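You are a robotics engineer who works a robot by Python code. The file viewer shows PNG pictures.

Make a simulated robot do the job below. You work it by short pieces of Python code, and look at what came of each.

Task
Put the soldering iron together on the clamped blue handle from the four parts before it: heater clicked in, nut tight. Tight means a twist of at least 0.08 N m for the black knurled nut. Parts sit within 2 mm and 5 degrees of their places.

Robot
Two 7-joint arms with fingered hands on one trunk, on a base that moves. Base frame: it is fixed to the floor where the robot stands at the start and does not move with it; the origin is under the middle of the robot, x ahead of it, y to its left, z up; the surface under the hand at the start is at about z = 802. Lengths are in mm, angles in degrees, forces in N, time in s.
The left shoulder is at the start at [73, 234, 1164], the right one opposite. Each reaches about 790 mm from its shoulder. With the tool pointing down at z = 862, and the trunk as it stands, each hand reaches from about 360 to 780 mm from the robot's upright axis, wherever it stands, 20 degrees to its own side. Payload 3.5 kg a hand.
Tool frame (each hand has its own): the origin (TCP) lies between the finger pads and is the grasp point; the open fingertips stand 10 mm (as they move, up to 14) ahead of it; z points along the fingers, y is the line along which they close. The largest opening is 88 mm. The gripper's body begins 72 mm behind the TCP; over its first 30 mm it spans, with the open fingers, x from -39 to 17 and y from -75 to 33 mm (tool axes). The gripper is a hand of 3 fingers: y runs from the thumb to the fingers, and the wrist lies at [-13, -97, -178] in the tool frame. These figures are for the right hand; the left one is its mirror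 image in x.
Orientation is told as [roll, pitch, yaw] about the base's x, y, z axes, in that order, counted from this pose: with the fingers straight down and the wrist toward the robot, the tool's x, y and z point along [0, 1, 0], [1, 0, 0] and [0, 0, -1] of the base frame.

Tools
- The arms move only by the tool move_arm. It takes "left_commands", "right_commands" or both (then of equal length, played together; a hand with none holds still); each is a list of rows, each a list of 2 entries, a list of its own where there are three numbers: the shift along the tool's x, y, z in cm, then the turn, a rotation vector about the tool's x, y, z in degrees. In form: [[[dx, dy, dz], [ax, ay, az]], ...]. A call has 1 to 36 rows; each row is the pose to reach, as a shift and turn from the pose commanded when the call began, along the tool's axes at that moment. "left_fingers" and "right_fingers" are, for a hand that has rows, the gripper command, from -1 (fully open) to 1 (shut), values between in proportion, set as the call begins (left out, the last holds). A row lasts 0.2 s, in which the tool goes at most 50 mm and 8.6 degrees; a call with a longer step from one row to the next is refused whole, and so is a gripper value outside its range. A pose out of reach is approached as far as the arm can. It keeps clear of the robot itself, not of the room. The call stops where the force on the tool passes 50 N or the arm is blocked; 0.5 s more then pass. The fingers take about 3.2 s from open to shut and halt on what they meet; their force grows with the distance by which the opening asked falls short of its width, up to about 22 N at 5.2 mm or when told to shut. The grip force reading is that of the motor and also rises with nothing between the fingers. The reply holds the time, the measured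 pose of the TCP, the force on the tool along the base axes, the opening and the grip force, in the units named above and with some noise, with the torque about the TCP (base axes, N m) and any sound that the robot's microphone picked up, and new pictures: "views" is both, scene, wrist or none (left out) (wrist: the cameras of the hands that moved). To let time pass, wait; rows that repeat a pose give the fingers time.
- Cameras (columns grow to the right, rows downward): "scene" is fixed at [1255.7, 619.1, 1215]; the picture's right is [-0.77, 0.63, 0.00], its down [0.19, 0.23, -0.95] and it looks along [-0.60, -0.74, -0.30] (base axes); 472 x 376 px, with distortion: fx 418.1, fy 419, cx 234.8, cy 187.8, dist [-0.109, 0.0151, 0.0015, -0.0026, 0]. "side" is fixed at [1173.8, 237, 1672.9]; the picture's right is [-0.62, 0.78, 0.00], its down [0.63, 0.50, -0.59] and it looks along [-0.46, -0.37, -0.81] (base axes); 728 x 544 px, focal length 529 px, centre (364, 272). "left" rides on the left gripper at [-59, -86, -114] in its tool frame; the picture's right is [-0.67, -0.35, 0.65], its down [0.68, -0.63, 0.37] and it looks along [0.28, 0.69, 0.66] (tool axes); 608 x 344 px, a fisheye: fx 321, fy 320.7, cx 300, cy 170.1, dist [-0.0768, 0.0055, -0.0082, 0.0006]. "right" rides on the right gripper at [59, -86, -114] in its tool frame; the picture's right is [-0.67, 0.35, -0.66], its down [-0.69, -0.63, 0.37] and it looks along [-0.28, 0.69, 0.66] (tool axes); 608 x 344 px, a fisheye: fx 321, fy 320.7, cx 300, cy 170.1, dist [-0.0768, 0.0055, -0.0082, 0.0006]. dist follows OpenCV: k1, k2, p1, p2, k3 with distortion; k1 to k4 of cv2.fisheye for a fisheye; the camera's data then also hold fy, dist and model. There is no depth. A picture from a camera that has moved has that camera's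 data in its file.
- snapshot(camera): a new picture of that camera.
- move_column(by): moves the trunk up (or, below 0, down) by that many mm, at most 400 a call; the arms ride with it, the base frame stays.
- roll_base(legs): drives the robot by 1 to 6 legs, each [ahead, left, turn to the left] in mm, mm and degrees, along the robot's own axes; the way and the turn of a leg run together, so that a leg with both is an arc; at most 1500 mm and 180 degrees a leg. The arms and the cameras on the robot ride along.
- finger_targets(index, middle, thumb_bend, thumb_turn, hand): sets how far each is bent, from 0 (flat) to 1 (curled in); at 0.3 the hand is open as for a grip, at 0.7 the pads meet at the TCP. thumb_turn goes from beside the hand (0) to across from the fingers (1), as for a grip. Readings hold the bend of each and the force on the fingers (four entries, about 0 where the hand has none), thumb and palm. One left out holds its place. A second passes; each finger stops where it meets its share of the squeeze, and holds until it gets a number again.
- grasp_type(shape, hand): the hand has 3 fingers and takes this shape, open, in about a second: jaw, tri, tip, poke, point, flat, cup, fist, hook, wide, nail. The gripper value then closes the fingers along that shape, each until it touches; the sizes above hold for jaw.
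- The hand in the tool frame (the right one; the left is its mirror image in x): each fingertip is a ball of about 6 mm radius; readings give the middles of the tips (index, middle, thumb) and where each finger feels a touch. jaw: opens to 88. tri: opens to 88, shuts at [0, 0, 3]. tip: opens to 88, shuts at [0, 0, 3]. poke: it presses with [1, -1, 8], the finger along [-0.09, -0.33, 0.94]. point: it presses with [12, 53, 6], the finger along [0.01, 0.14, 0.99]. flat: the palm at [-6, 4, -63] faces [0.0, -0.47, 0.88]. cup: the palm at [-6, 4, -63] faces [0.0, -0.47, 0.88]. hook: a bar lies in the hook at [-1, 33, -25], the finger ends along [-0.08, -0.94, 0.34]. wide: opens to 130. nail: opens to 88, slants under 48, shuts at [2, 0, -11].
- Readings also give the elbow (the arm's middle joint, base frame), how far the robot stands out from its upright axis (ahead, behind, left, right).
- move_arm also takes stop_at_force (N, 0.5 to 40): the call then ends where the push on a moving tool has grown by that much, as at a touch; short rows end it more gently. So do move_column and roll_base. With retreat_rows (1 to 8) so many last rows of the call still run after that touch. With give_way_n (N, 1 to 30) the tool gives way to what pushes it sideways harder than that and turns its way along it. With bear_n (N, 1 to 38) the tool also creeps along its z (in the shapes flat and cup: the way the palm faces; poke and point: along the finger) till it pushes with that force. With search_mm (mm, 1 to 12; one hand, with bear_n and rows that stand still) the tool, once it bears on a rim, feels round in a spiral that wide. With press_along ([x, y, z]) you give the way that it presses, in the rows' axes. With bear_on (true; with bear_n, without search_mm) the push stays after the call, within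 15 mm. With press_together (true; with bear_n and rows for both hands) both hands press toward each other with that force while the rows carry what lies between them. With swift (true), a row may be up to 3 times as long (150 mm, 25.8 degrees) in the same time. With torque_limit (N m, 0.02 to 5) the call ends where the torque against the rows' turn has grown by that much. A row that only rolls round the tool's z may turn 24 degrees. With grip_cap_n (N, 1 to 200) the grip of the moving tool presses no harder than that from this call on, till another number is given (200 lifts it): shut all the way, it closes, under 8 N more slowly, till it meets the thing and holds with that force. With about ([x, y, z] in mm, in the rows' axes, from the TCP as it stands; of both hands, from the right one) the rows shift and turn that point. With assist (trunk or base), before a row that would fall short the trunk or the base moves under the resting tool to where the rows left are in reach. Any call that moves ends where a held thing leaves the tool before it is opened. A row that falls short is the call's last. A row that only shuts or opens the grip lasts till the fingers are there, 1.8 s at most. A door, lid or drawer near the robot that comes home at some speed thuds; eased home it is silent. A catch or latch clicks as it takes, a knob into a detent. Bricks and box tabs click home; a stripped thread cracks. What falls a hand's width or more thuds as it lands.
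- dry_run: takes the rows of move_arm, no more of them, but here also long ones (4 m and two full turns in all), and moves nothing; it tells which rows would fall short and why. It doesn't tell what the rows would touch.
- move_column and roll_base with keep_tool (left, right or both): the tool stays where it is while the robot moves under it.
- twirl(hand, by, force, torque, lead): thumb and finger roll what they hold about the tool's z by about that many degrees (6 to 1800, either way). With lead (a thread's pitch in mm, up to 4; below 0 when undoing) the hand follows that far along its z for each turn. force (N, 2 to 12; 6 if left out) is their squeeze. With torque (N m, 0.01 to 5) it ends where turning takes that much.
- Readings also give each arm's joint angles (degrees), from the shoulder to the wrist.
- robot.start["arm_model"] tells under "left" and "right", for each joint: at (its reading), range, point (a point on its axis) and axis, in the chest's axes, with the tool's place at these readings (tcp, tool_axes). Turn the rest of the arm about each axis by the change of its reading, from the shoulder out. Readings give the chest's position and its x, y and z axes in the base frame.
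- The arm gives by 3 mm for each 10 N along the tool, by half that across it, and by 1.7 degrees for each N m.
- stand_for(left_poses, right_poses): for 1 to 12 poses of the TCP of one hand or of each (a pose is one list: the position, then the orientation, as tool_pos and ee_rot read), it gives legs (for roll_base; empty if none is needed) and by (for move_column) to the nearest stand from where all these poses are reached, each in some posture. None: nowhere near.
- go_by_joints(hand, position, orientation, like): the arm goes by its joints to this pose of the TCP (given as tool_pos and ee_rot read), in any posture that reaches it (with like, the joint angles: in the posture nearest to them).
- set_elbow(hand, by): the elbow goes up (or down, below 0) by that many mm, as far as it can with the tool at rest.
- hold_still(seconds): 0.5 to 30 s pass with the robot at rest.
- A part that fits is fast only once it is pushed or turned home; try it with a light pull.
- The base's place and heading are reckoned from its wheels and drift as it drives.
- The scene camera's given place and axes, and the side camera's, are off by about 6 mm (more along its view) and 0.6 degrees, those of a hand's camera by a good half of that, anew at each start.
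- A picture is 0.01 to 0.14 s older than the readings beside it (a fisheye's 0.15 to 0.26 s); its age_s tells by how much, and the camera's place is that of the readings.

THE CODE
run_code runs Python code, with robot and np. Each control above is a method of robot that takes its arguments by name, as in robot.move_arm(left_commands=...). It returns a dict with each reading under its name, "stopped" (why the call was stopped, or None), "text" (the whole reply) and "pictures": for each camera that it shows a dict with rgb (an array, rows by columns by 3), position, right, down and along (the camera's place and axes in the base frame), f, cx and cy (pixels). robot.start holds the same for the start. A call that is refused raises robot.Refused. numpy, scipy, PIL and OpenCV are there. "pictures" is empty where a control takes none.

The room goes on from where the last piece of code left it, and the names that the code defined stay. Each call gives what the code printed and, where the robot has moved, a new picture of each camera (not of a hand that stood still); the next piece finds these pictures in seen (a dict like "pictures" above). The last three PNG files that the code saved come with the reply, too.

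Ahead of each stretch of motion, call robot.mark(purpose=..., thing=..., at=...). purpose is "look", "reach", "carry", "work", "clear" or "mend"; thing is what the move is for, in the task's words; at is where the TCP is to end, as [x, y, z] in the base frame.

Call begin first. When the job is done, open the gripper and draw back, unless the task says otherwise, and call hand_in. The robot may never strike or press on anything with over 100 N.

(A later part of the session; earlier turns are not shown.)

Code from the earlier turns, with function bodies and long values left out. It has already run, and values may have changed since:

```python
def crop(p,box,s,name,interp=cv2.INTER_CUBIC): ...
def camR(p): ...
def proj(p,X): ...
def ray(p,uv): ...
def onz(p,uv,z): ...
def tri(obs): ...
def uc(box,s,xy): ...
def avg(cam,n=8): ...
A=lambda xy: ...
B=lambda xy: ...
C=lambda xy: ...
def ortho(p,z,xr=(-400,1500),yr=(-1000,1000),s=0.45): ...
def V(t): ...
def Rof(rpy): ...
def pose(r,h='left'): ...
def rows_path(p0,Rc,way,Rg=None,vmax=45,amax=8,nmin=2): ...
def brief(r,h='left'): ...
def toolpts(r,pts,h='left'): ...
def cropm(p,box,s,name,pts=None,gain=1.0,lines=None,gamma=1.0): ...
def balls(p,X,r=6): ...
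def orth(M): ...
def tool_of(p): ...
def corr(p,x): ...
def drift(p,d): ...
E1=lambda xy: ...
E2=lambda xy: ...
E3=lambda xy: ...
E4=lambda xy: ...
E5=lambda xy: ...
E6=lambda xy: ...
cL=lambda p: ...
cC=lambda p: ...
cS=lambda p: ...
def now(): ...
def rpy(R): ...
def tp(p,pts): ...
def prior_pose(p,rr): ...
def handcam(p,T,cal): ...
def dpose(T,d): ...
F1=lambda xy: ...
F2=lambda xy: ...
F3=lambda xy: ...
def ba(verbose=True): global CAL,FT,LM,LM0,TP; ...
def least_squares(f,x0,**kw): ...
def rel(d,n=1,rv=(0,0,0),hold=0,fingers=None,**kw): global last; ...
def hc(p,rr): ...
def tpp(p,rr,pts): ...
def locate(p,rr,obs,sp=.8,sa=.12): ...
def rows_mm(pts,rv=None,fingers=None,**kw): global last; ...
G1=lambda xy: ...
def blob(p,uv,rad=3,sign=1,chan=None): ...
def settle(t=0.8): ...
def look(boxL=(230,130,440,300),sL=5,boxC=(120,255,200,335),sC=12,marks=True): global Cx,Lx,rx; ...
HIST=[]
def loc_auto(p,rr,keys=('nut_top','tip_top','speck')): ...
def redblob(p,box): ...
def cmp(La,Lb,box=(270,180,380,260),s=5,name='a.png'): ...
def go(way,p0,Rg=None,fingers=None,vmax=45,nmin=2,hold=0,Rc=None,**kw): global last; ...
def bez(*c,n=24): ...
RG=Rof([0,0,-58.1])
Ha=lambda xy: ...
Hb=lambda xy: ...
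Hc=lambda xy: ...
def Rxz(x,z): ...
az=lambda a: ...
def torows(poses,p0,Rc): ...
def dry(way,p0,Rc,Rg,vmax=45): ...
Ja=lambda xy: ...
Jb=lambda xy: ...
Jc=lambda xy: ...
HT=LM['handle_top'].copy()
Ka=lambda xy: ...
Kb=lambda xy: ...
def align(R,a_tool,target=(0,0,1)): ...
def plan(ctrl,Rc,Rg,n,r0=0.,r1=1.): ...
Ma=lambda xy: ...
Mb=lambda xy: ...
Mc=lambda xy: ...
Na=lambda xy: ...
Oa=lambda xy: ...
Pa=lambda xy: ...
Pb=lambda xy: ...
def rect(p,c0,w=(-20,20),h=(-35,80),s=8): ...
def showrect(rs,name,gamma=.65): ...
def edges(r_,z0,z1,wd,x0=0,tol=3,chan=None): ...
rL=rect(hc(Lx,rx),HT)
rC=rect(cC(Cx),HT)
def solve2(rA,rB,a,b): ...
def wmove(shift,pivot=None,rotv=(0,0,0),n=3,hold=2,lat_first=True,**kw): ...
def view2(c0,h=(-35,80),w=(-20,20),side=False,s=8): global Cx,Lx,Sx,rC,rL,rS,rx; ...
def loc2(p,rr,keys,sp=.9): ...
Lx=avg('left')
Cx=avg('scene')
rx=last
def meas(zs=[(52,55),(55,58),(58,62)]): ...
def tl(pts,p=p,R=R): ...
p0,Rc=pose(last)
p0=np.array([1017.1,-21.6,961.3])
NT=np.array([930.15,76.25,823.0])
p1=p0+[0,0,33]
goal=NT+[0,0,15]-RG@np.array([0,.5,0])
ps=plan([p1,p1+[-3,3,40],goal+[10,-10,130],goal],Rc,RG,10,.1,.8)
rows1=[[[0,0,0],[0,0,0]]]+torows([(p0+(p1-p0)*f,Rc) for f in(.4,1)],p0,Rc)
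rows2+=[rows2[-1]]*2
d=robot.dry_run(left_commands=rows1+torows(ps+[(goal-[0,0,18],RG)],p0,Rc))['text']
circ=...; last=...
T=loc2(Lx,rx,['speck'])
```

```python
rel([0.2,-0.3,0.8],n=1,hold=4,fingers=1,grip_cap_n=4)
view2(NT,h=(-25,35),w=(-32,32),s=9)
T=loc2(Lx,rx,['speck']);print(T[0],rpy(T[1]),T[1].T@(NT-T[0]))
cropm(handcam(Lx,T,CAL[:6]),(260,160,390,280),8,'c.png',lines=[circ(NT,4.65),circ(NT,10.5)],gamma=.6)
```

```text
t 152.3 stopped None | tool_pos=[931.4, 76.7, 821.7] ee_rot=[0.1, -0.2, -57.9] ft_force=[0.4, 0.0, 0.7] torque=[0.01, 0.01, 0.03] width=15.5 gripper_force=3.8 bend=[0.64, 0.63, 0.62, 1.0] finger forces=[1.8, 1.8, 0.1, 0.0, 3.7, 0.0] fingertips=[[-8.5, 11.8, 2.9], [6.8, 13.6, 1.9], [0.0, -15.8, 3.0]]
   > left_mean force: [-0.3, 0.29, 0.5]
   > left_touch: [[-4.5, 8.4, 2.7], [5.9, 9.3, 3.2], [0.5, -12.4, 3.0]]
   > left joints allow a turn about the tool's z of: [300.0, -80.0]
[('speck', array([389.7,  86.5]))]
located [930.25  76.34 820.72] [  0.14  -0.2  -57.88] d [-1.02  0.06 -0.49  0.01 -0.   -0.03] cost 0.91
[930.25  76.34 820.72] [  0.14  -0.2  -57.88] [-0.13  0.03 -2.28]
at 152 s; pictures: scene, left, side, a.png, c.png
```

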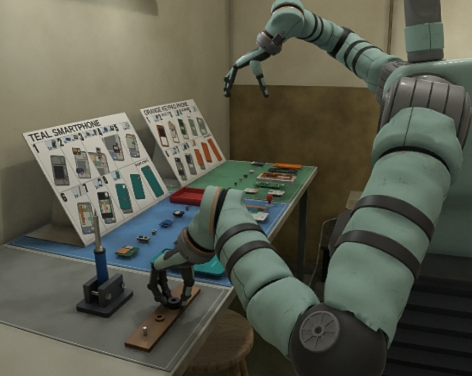

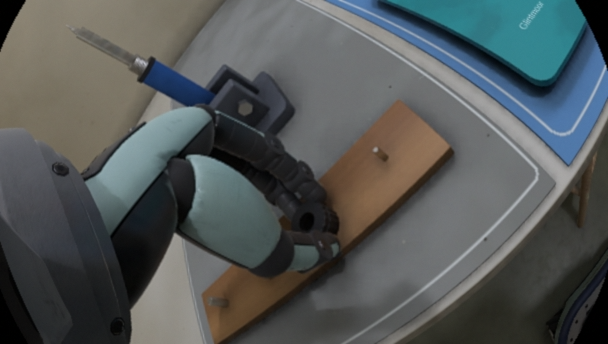

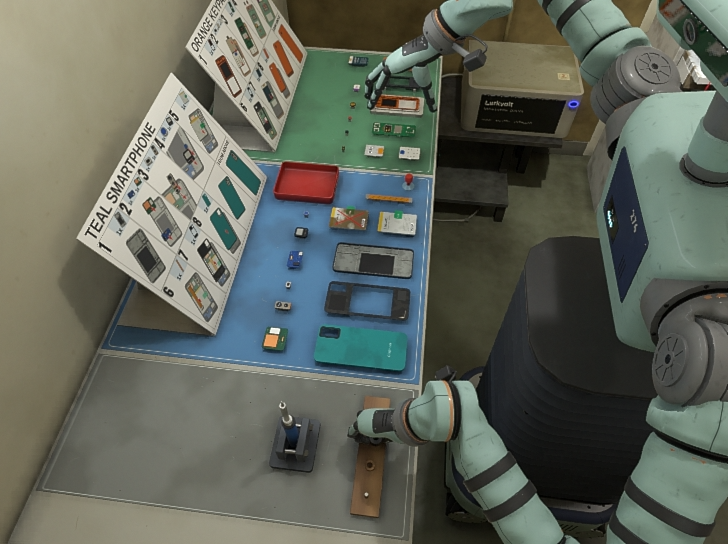

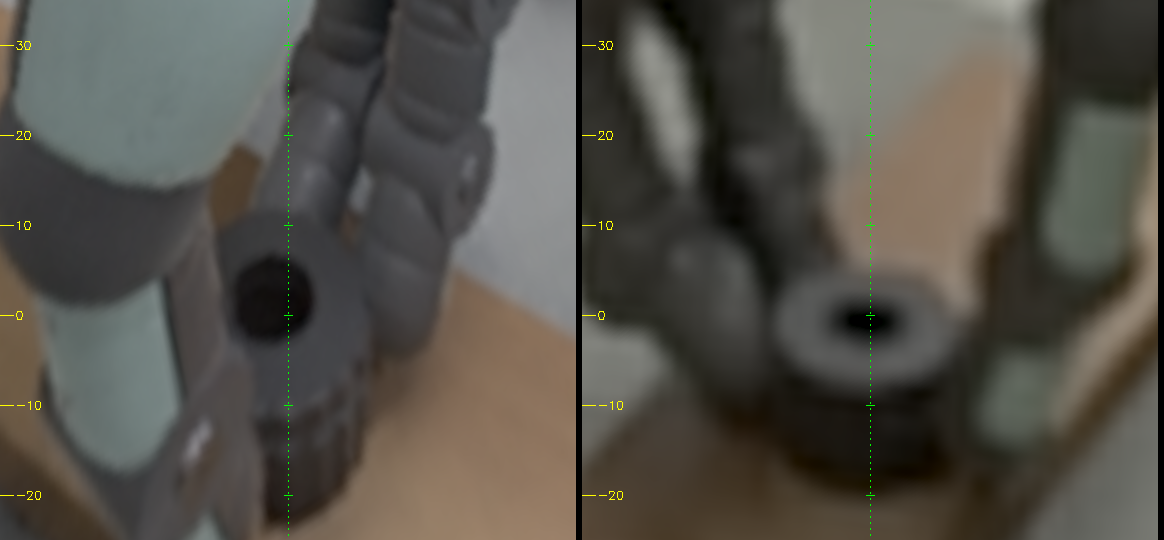

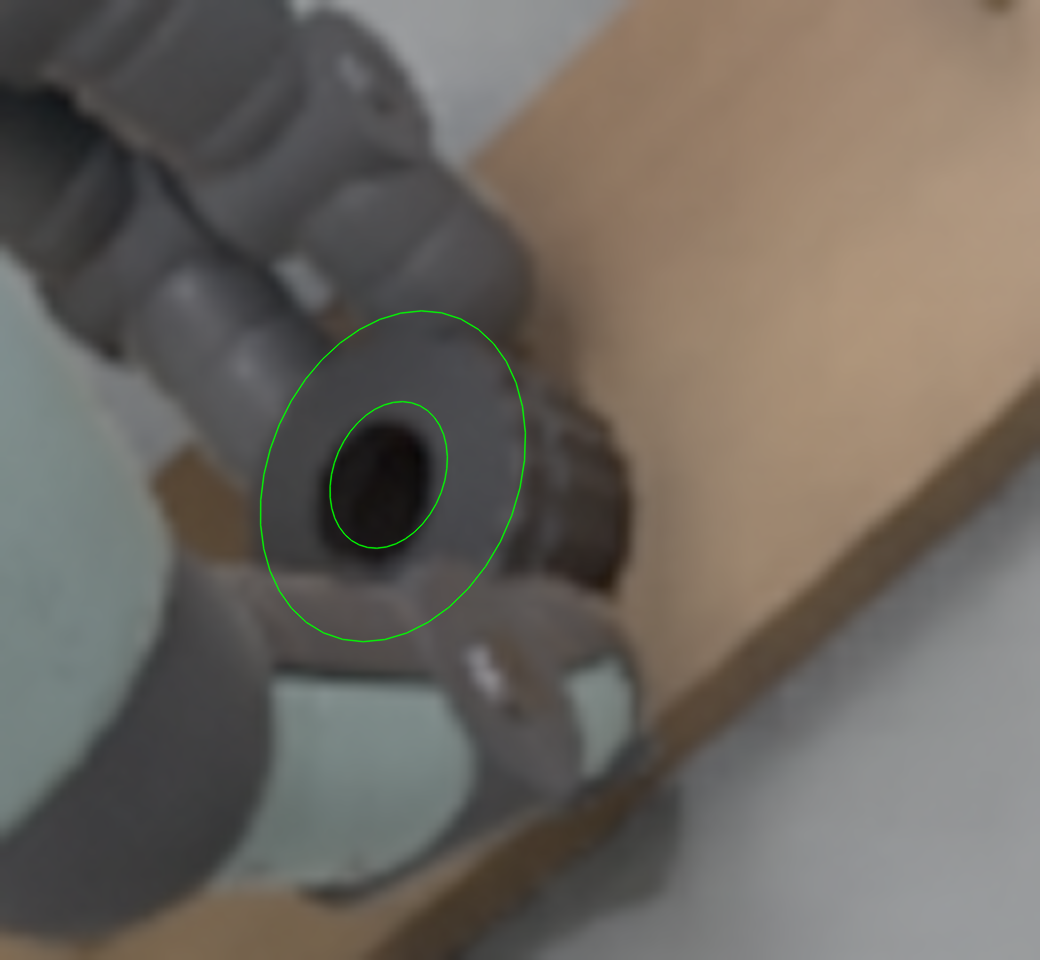

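```python
cam=handcam(Lx,T,CAL[:6]);u=blob(Lx,np.array([306.4,221.]),12,sign=-1);print(u)
X=onz(cam,u,823.);n_t=T[1].T@(X-T[0]);print('nut top in tool',n_t);Ln0=Lx
p0,Rc=T[0].copy(),pose(last)[1]
p1=p0+[0,0,14]
goal=np.array([HT[0]+.5,HT[1],916.5+66+4+13.6])-RG@n_t
ps=plan([p1,p1+[0,0,125],goal+[-45,50,18],goal],Rc,RG,12)
for p,R in ps: print(np.round(p+R@(n_t+[0,0,13.6]),1))
rows2=torows(ps,p1,Rc);rows2+=[rows2[-1]]*2
d=robot.dry_run(left_commands=torows([(p1,Rc)]+ps,p0,Rc))['text'];print(d)
if d.startswith('every row') and np.linalg.norm(n_t[:2])<3:
    robot.mark(purpose="carry",thing="black knurled nut",at=goal.round(1).tolist())
    rows_mm([[0,0,-5],[0,0,-14]])
    ff=last['left_finger forces']
    if last['stopped'] is None and min(ff[0],ff[1],ff[4])>.8 and last['left_width']>12:
        last=robot.move_arm(left_commands=rows2);brief(last)
        view2(HT,h=(20,110),w=(-25,25),s=10)
        cropm(hc(Lx,rx),(260,160,440,300),6,'b.png',gamma=.6)
```

```text
[306.38 221.28]
nut top in tool [ 1.26 -0.42 -2.28]
[931.2  77.2 832.9]
[931.7  76.7 848.3]
[933.1  75.  868.4]
[936.   71.5 891.7]
[941.2  65.5 916.6]
[949.   56.3 941.1]
[959.9  43.7 962.6]
[973.4  28.1 978.6]
[987.9  11.6 987.4]
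[1001.2   -3.4  989.8]
[1011.4  -14.9  988.5]
[1017.6  -21.8  986.5]
every row is in reach
left fingertips at the last pose, as now bent (base frame): [[1016.0, -38.0, 994.0], [1030.0, -31.0, 994.0], [1008.0, -10.0, 995.0]]
t 153.2 stopped None | tool_pos=[930.9, 75.4, 836.6] ee_rot=[0.1, -0.2, -57.9] ft_force=[-0.7, 0.1, 0.8] torque=[-0.02, -0.01, 0.0] width=15.5 gripper_force=3.9 bend=[0.64, 0.63, 0.62, 1.0] finger forces=[2.0, 1.8, 0.0, 0.1, 3.5, 0.0] fingertips=[[-8.5, 11.8, 2.9], [6.8, 13.6, 1.9], [0.0, -15.8, 3.0]]
   > left_touch: [[-5.1, 8.0, 4.1], [6.0, 8.8, 3.0], [0.4, -13.0, 2.3]]
   > left joints allow a turn about the tool's z of: [300.0, -80.0]
t 156.0 stopped None | tool_pos=[1017.9, -23.4, 999.0] ee_rot=[-0.1, 0.3, -58.0] ft_force=[0.4, 0.6, 0.4] torque=[0.01, 0.01, -0.01] width=15.5 gripper_force=3.8 bend=[0.64, 0.63, 0.62, 1.0] finger forces=[1.9, 1.8, 0.1, 0.1, 3.4, 0.0] fingertips=[[-8.5, 11.8, 2.9], [6.8, 13.6, 1.9], [0.0, -15.8, 3.0]]
   > left_mean force: [0.21, 0.12, 0.37]
   > left_touch: [[-4.7, 8.9, 3.1], [5.7, 8.7, 2.2], [1.8, -12.1, 1.8]]
   > left joints allow a turn about the tool's z of: [120.0, -60.0]
at 156 s; pictures: scene, left, side, a.png, b.png
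```

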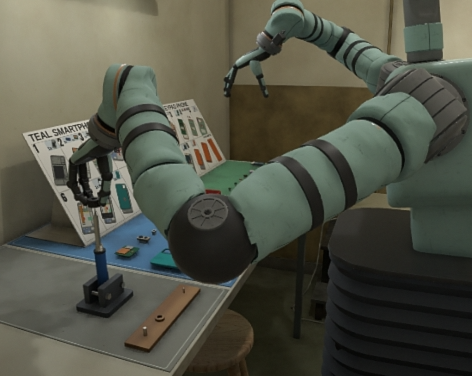

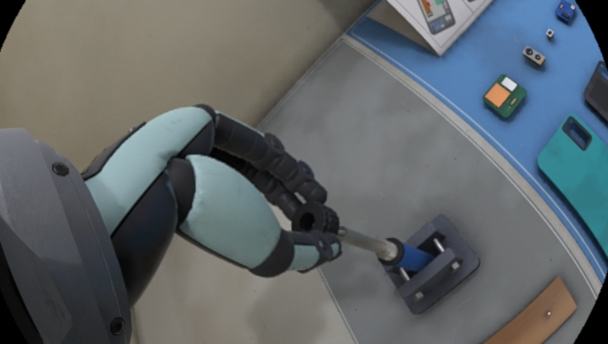

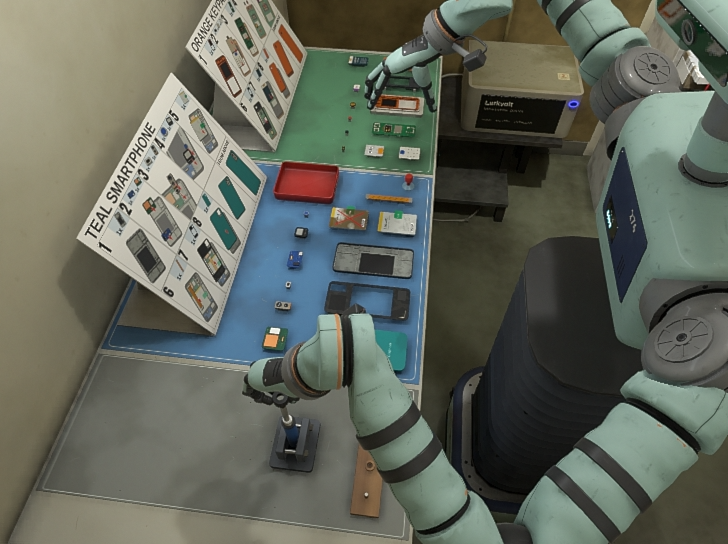

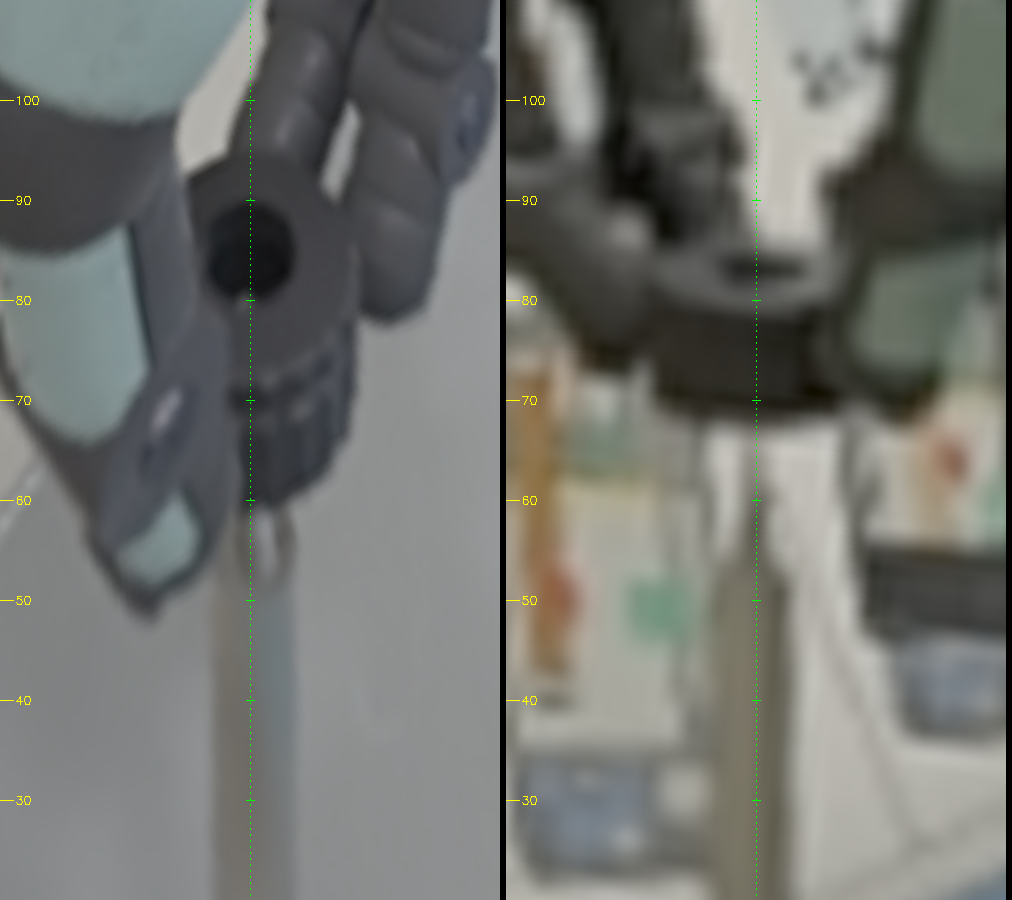

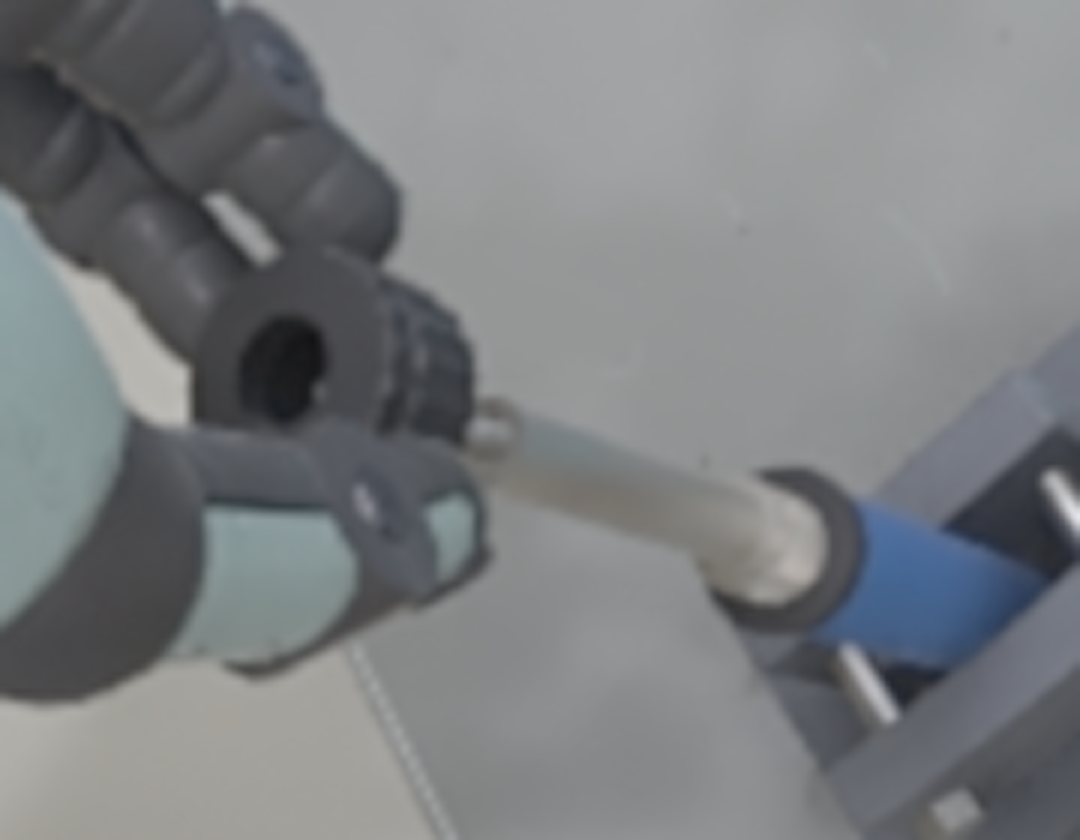

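```python
off=solve2(rL,rC,-.5,0.8)
robot.mark(purpose="carry",thing="black knurled nut",at=[1017.5,-23.5,925])
wmove(-off+[0,0,-25],n=4,hold=2,stop_at_force=2)
view2(HT,h=(15,85),w=(-20,20),s=13)
for z in [(18,24),(26,32)]: print('slv',z,'L',edges(rL,*z,8.3,0.3,2),'C',edges(rC,*z,8.3,-.5,2))
print('hole',edges(rL,57,61,9,0,2))
cropm(hc(Lx,rx),(275,190,355,260),12,'b.png',gamma=.5)
```

```text
t 157.6 stopped None | tool_pos=[1017.5, -23.9, 972.9] ee_rot=[0.0, 0.2, -58.0] ft_force=[0.3, 0.4, 0.2] torque=[-0.04, 0.0, -0.01] width=15.5 gripper_force=3.8 bend=[0.64, 0.63, 0.62, 1.0] finger forces=[1.8, 1.8, 0.0, 0.0, 3.5, 0.0] fingertips=[[-8.5, 11.8, 2.9], [6.8, 13.6, 1.9], [0.0, -15.8, 3.0]]
   > left_mean force: [-0.08, 0.07, -0.18]
   > left_touch: [[-5.6, 9.5, 3.1], [5.7, 8.6, 3.7], [1.3, -11.7, 1.5]]
   > left joints allow a turn about the tool's z of: [120.0, -60.0]
slv (18, 24) L (0.58, 8.4) C (-0.63, 8.76)
slv (26, 32) L (-0.25, 9.95) C (-0.68, 8.77)
hole (0.23, 9.57)
at 158 s; pictures: scene, left, side, a.png, b.png
```

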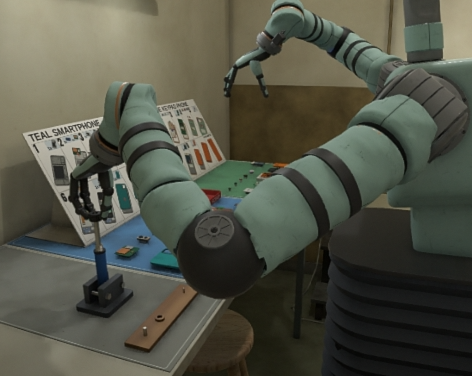

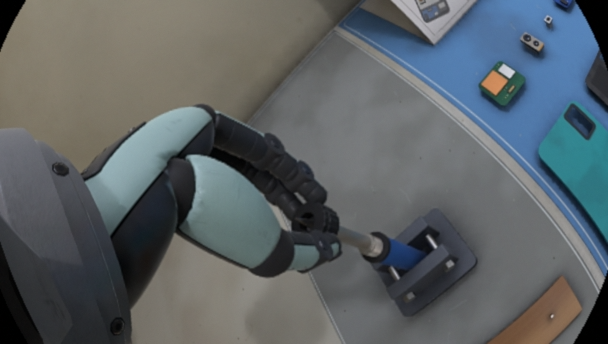

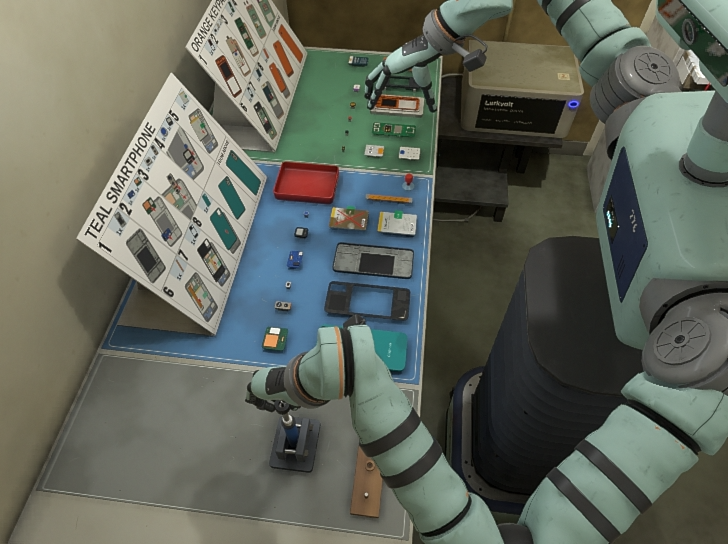

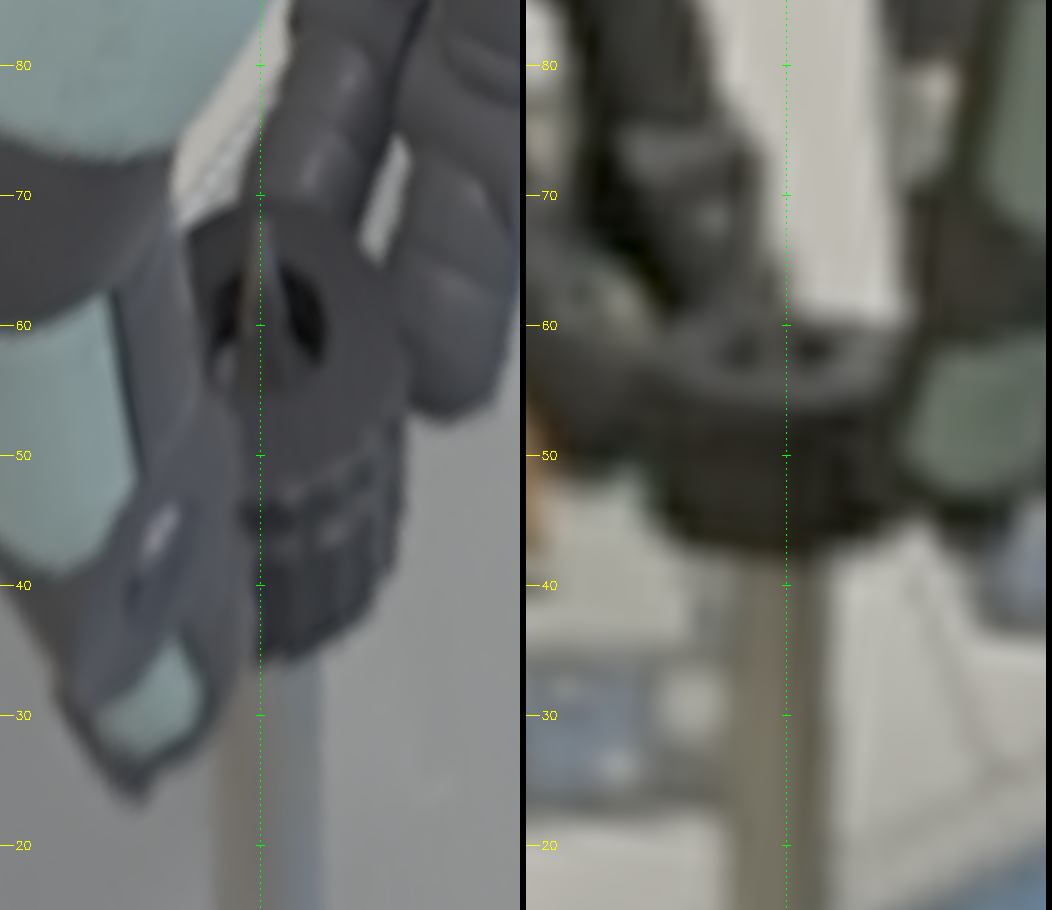

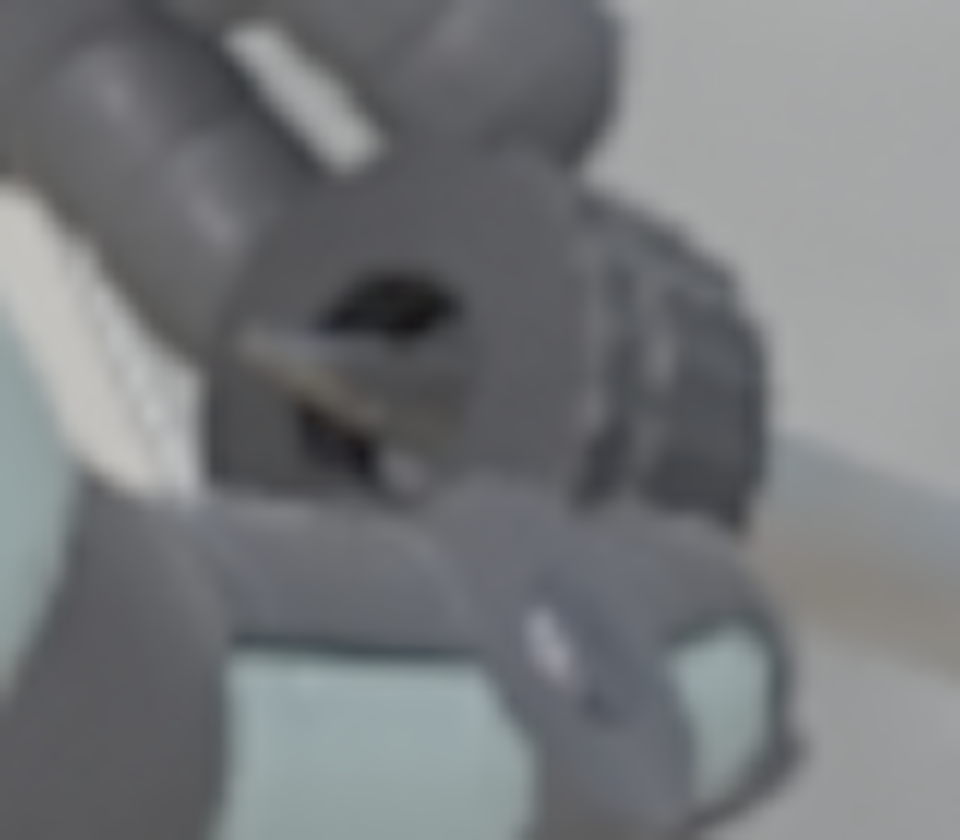

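```python
off=solve2(rL,rC,.3,-0.6)
p,R=pose(last)
zs=[2,3.5,5,7,11,16,21,26,31,36,40]
ps=[(p-off*np.clip((z-11)/25,0,1)+[0,0,-z],R) for z in zs]
rows=torows(ps,p,R);rows+=[rows[-1]]*2
last=robot.move_arm(left_commands=rows,stop_at_force=2);brief(last)
view2(HT,h=(-50,75),w=(-22,22),s=8)
for z in [(32,38),(42,48)]: print('slv',z,'L',edges(rL,*z,8.3,0.3,2),'C',edges(rC,*z,8.3,-.5,2))
print('handle L',edges(rL,-48,-36,18.6,0,2),'C',edges(rC,-45,-25,18.6,0,2),'neck C',edges(rC,-7,-2,12.4,0,2))
cropm(hc(Lx,rx),(250,180,400,280),7,'b.png',gamma=.5)
```

```text
t 158.9 stopped stopped in row 4 (left hand): the force on the tool changed by as much as was asked; the commanded pose now lies on the row's line, as far along as the tool got | tool_pos=[1016.3, -23.2, 969.7] ee_rot=[-0.1, 0.3, -58.4] ft_force=[0.0, 0.0, 1.3] torque=[0.01, -0.02, 0.01] width=15.8 gripper_force=3.9 bend=[0.65, 0.64, 0.62, 1.0] finger forces=[1.9, 2.1, 0.0, 0.0, 3.9, 0.0] fingertips=[[-8.5, 11.8, 2.9], [6.8, 13.6, 1.9], [0.0, -15.8, 3.0]]
   > left_touch: [[-5.4, 8.2, 3.1], [6.0, 9.3, 2.9], [0.9, -12.3, 2.0]]
   > left joints allow a turn about the tool's z of: [120.0, -60.0]
   > stopped in row 4 (left hand): the force on the tool changed by as much as was asked; the commanded pose now lies on the row's line, as far along as the tool got
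slv (32, 38) L (0.32, 11.78) C (-0.58, 8.61)
slv (42, 48) L (1.99, 7.8) C (-0.46, 9.75)
handle L (-0.67, 19.59) C (0.34, 18.37) neck C (-0.84, 11.4)
at 159 s; pictures: scene, side, a.png, b.png
```

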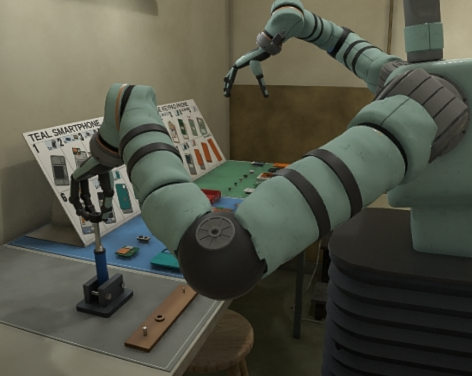

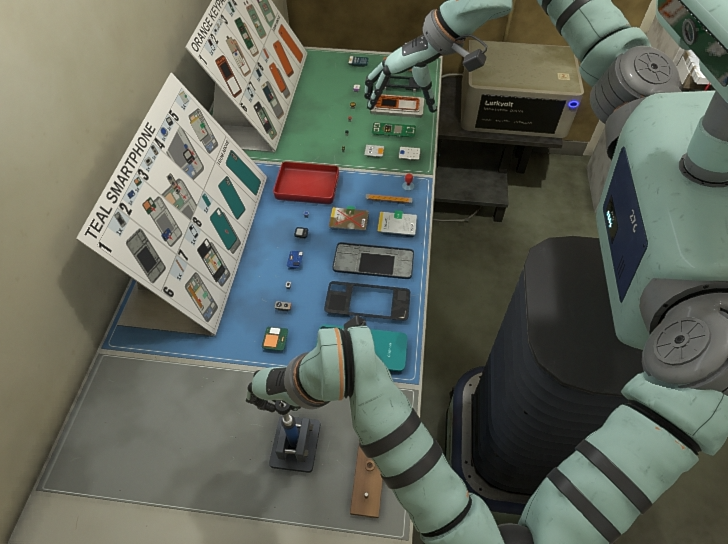

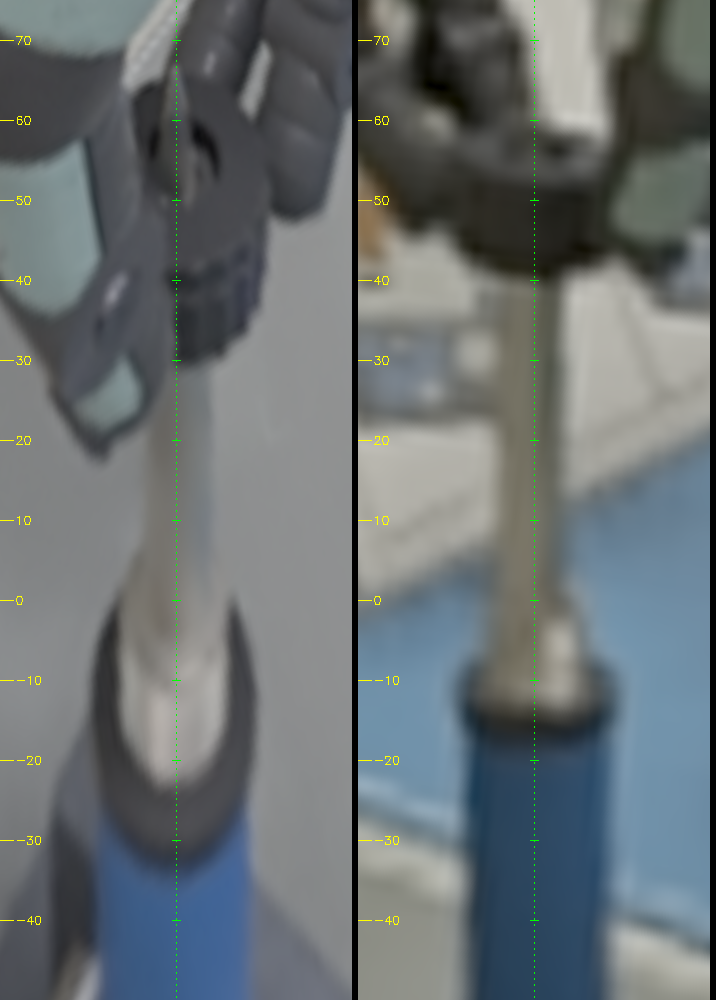

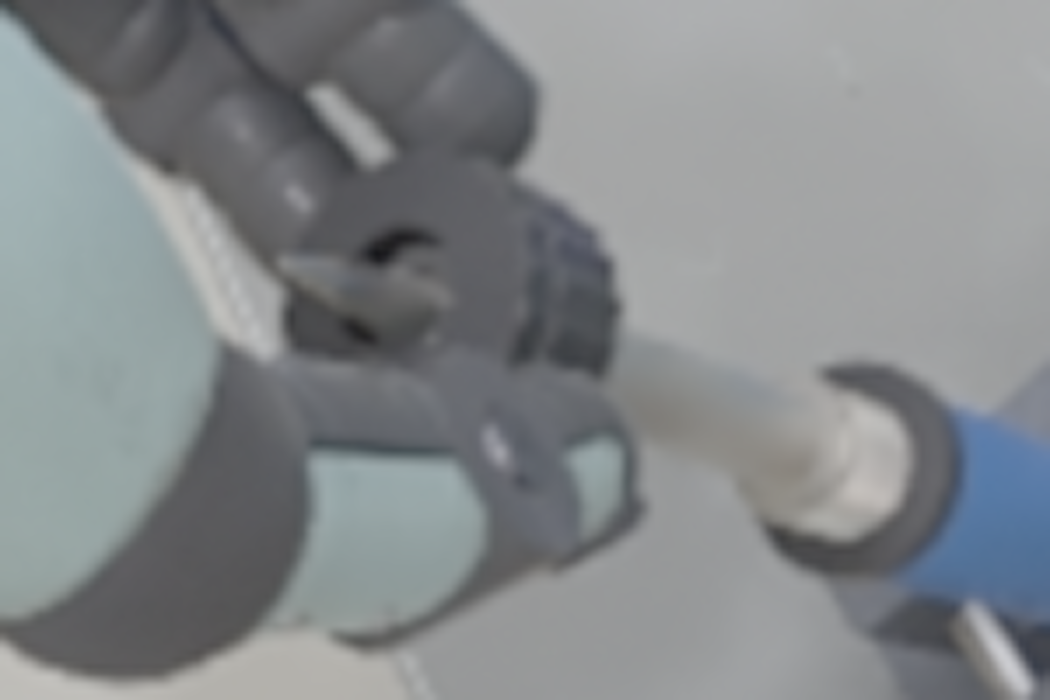

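```python
view2(HT,h=(22,72),w=(-14,14),s=18)
La,Ca,ra=HIST[-3]
o=[rL,rC,rect(cC(Ca),HT,(-14,14),(22,72),18)]
for r_ in o: r_['im']=r_['im']*1.5
showrect(o,'a.png',gamma=.6)
print(edges(rL,22,28,8.3,.3,1.5))
```

```text
(-0.29, 9.36)
at 159 s; pictures: a.png
```

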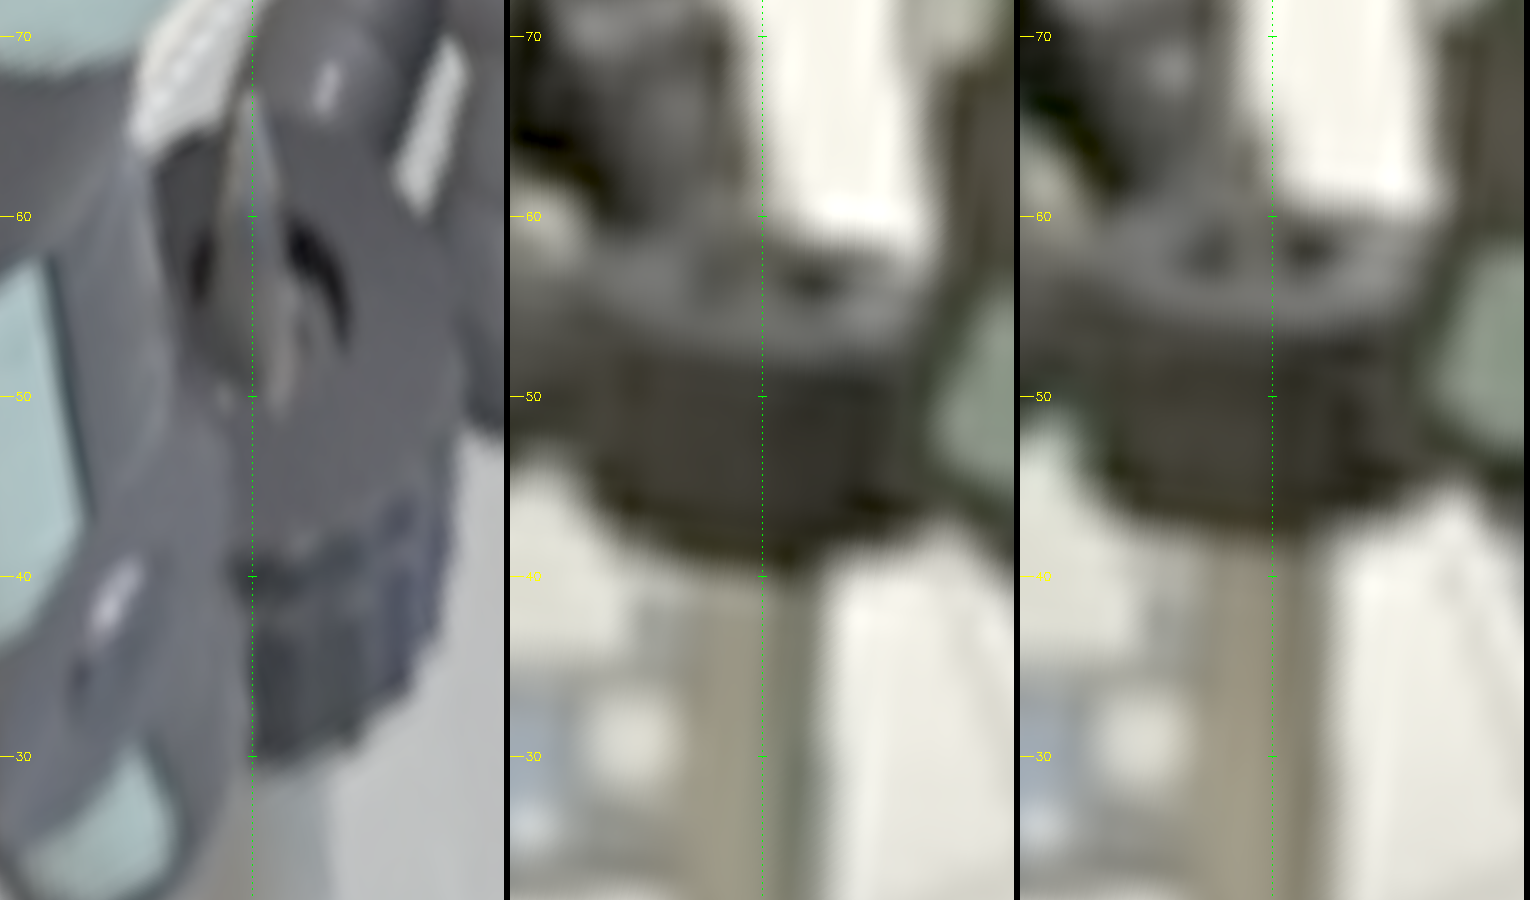

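```python
off=solve2(rL,rC,.7,0.6);print(off)
p,R=pose(last)
ps=[(p-off*f+[0,0,-z],R) for f,z in[(.5,-.2),(1,-.2),(1,.8),(1,2.2),(1,4),(1,6)]]
rows=torows(ps,p,R);rows+=[rows[-1]]*2
last=robot.move_arm(left_commands=rows,stop_at_force=2);brief(last)
view2(HT,h=(15,72),w=(-14,14),s=16)
o=[rL,rC]
for r_ in o: r_['im']=r_['im']*1.5
showrect(o,'a.png',gamma=.6)
cropm(hc(Lx,rx),(250,180,400,280),7,'b.png',gamma=.5)
```

```text
[-0.78 -0.41  0.  ]
t 160.4 stopped stopped in row 5 (left hand): the force on the tool changed by as much as was asked; the commanded pose now lies on the row's line, as far along as the tool got | tool_pos=[1016.6, -22.9, 969.7] ee_rot=[0.0, 0.3, -58.4] ft_force=[0.5, -0.5, 1.9] torque=[-0.02, 0.06, 0.02] width=15.8 gripper_force=4.1 bend=[0.65, 0.64, 0.62, 1.0] finger forces=[1.9, 2.0, 0.0, 0.0, 3.8, 0.0] fingertips=[[-8.5, 11.8, 2.9], [6.8, 13.6, 1.9], [0.0, -15.8, 3.0]]
   > left_touch: [[-4.9, 8.3, 2.8], [5.7, 8.9, 3.0], [1.0, -12.3, 2.3]]
   > left joints allow a turn about the tool's z of: [120.0, -60.0]
   > stopped in row 5 (left hand): the force on the tool changed by as much as was asked; the commanded pose now lies on the row's line, as far along as the tool got
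at 160 s; pictures: scene, side, a.png, b.png
```

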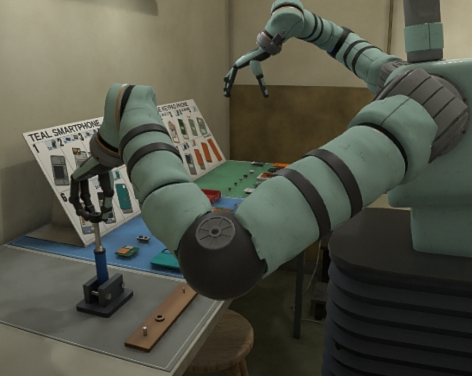

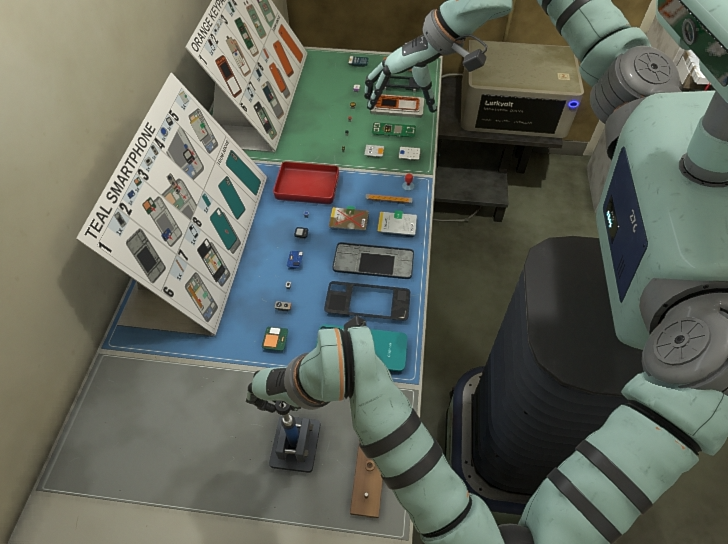

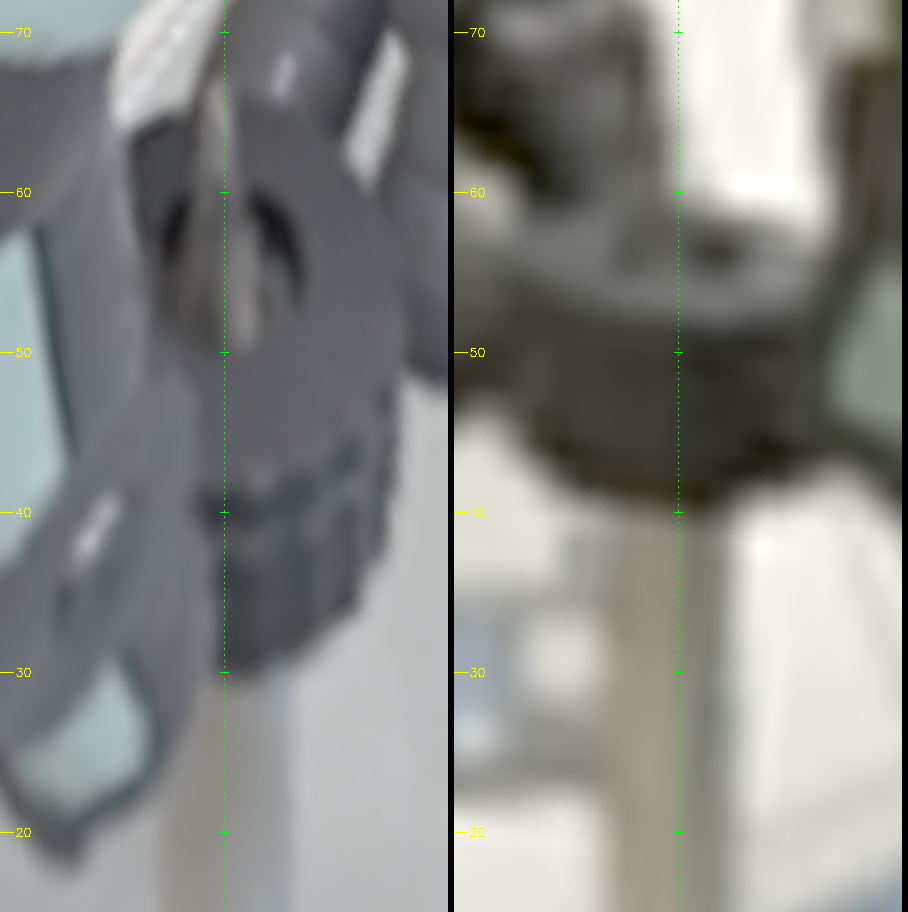

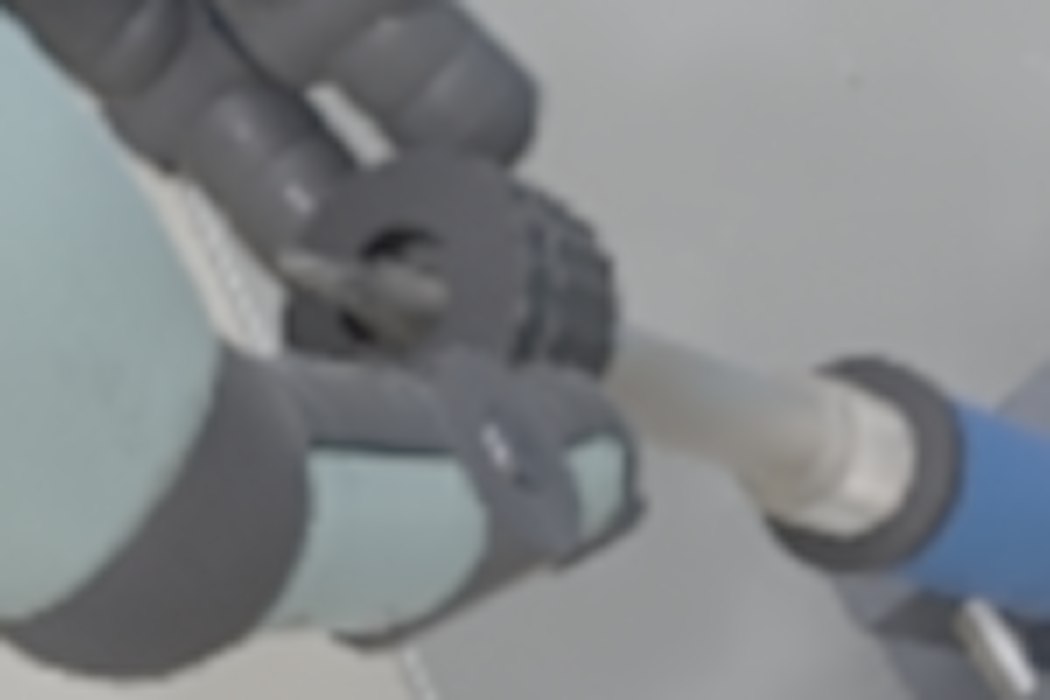

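```python
off=solve2(rL,rC,.25,0.3)
wmove(-off+[0,0,1.5],n=2,hold=2,lat_first=False)
def vnut(h=(15,72)):
    view2(HT,h=h,w=(-14,14),s=16)
    o=[dict(rL),dict(rC)]
    for r_ in o: r_['im']=r_['im']*1.5
    showrect(o,'a.png',gamma=.6)
    cropm(hc(Lx,rx),(280,195,350,255),14,'b.png',gamma=.8,gain=3.)
vnut()
print(edges(rL,15,19,8.3,.3,1.5),edges(rC,18,32,8.3,-.5,2))
```

```text
t 161.3 stopped None | tool_pos=[1017.1, -22.5, 972.5] ee_rot=[-0.1, 0.3, -58.4] ft_force=[0.2, 0.6, 0.0] torque=[0.02, -0.02, -0.01] width=15.8 gripper_force=4.1 bend=[0.65, 0.64, 0.62, 1.0] finger forces=[2.0, 2.0, 0.0, 0.0, 3.5, 0.0] fingertips=[[-8.5, 11.8, 2.9], [6.8, 13.6, 1.9], [0.0, -15.8, 3.0]]
   > left_mean force: [0.14, -0.23, 0.19]
   > left_touch: [[-4.9, 8.5, 3.2], [6.2, 9.4, 3.0], [0.8, -12.9, 1.6]]
   > left joints allow a turn about the tool's z of: [120.0, -60.0]
(0.72, 8.3) (-0.55, 8.78)
at 161 s; pictures: scene, side, a.png, b.png
```

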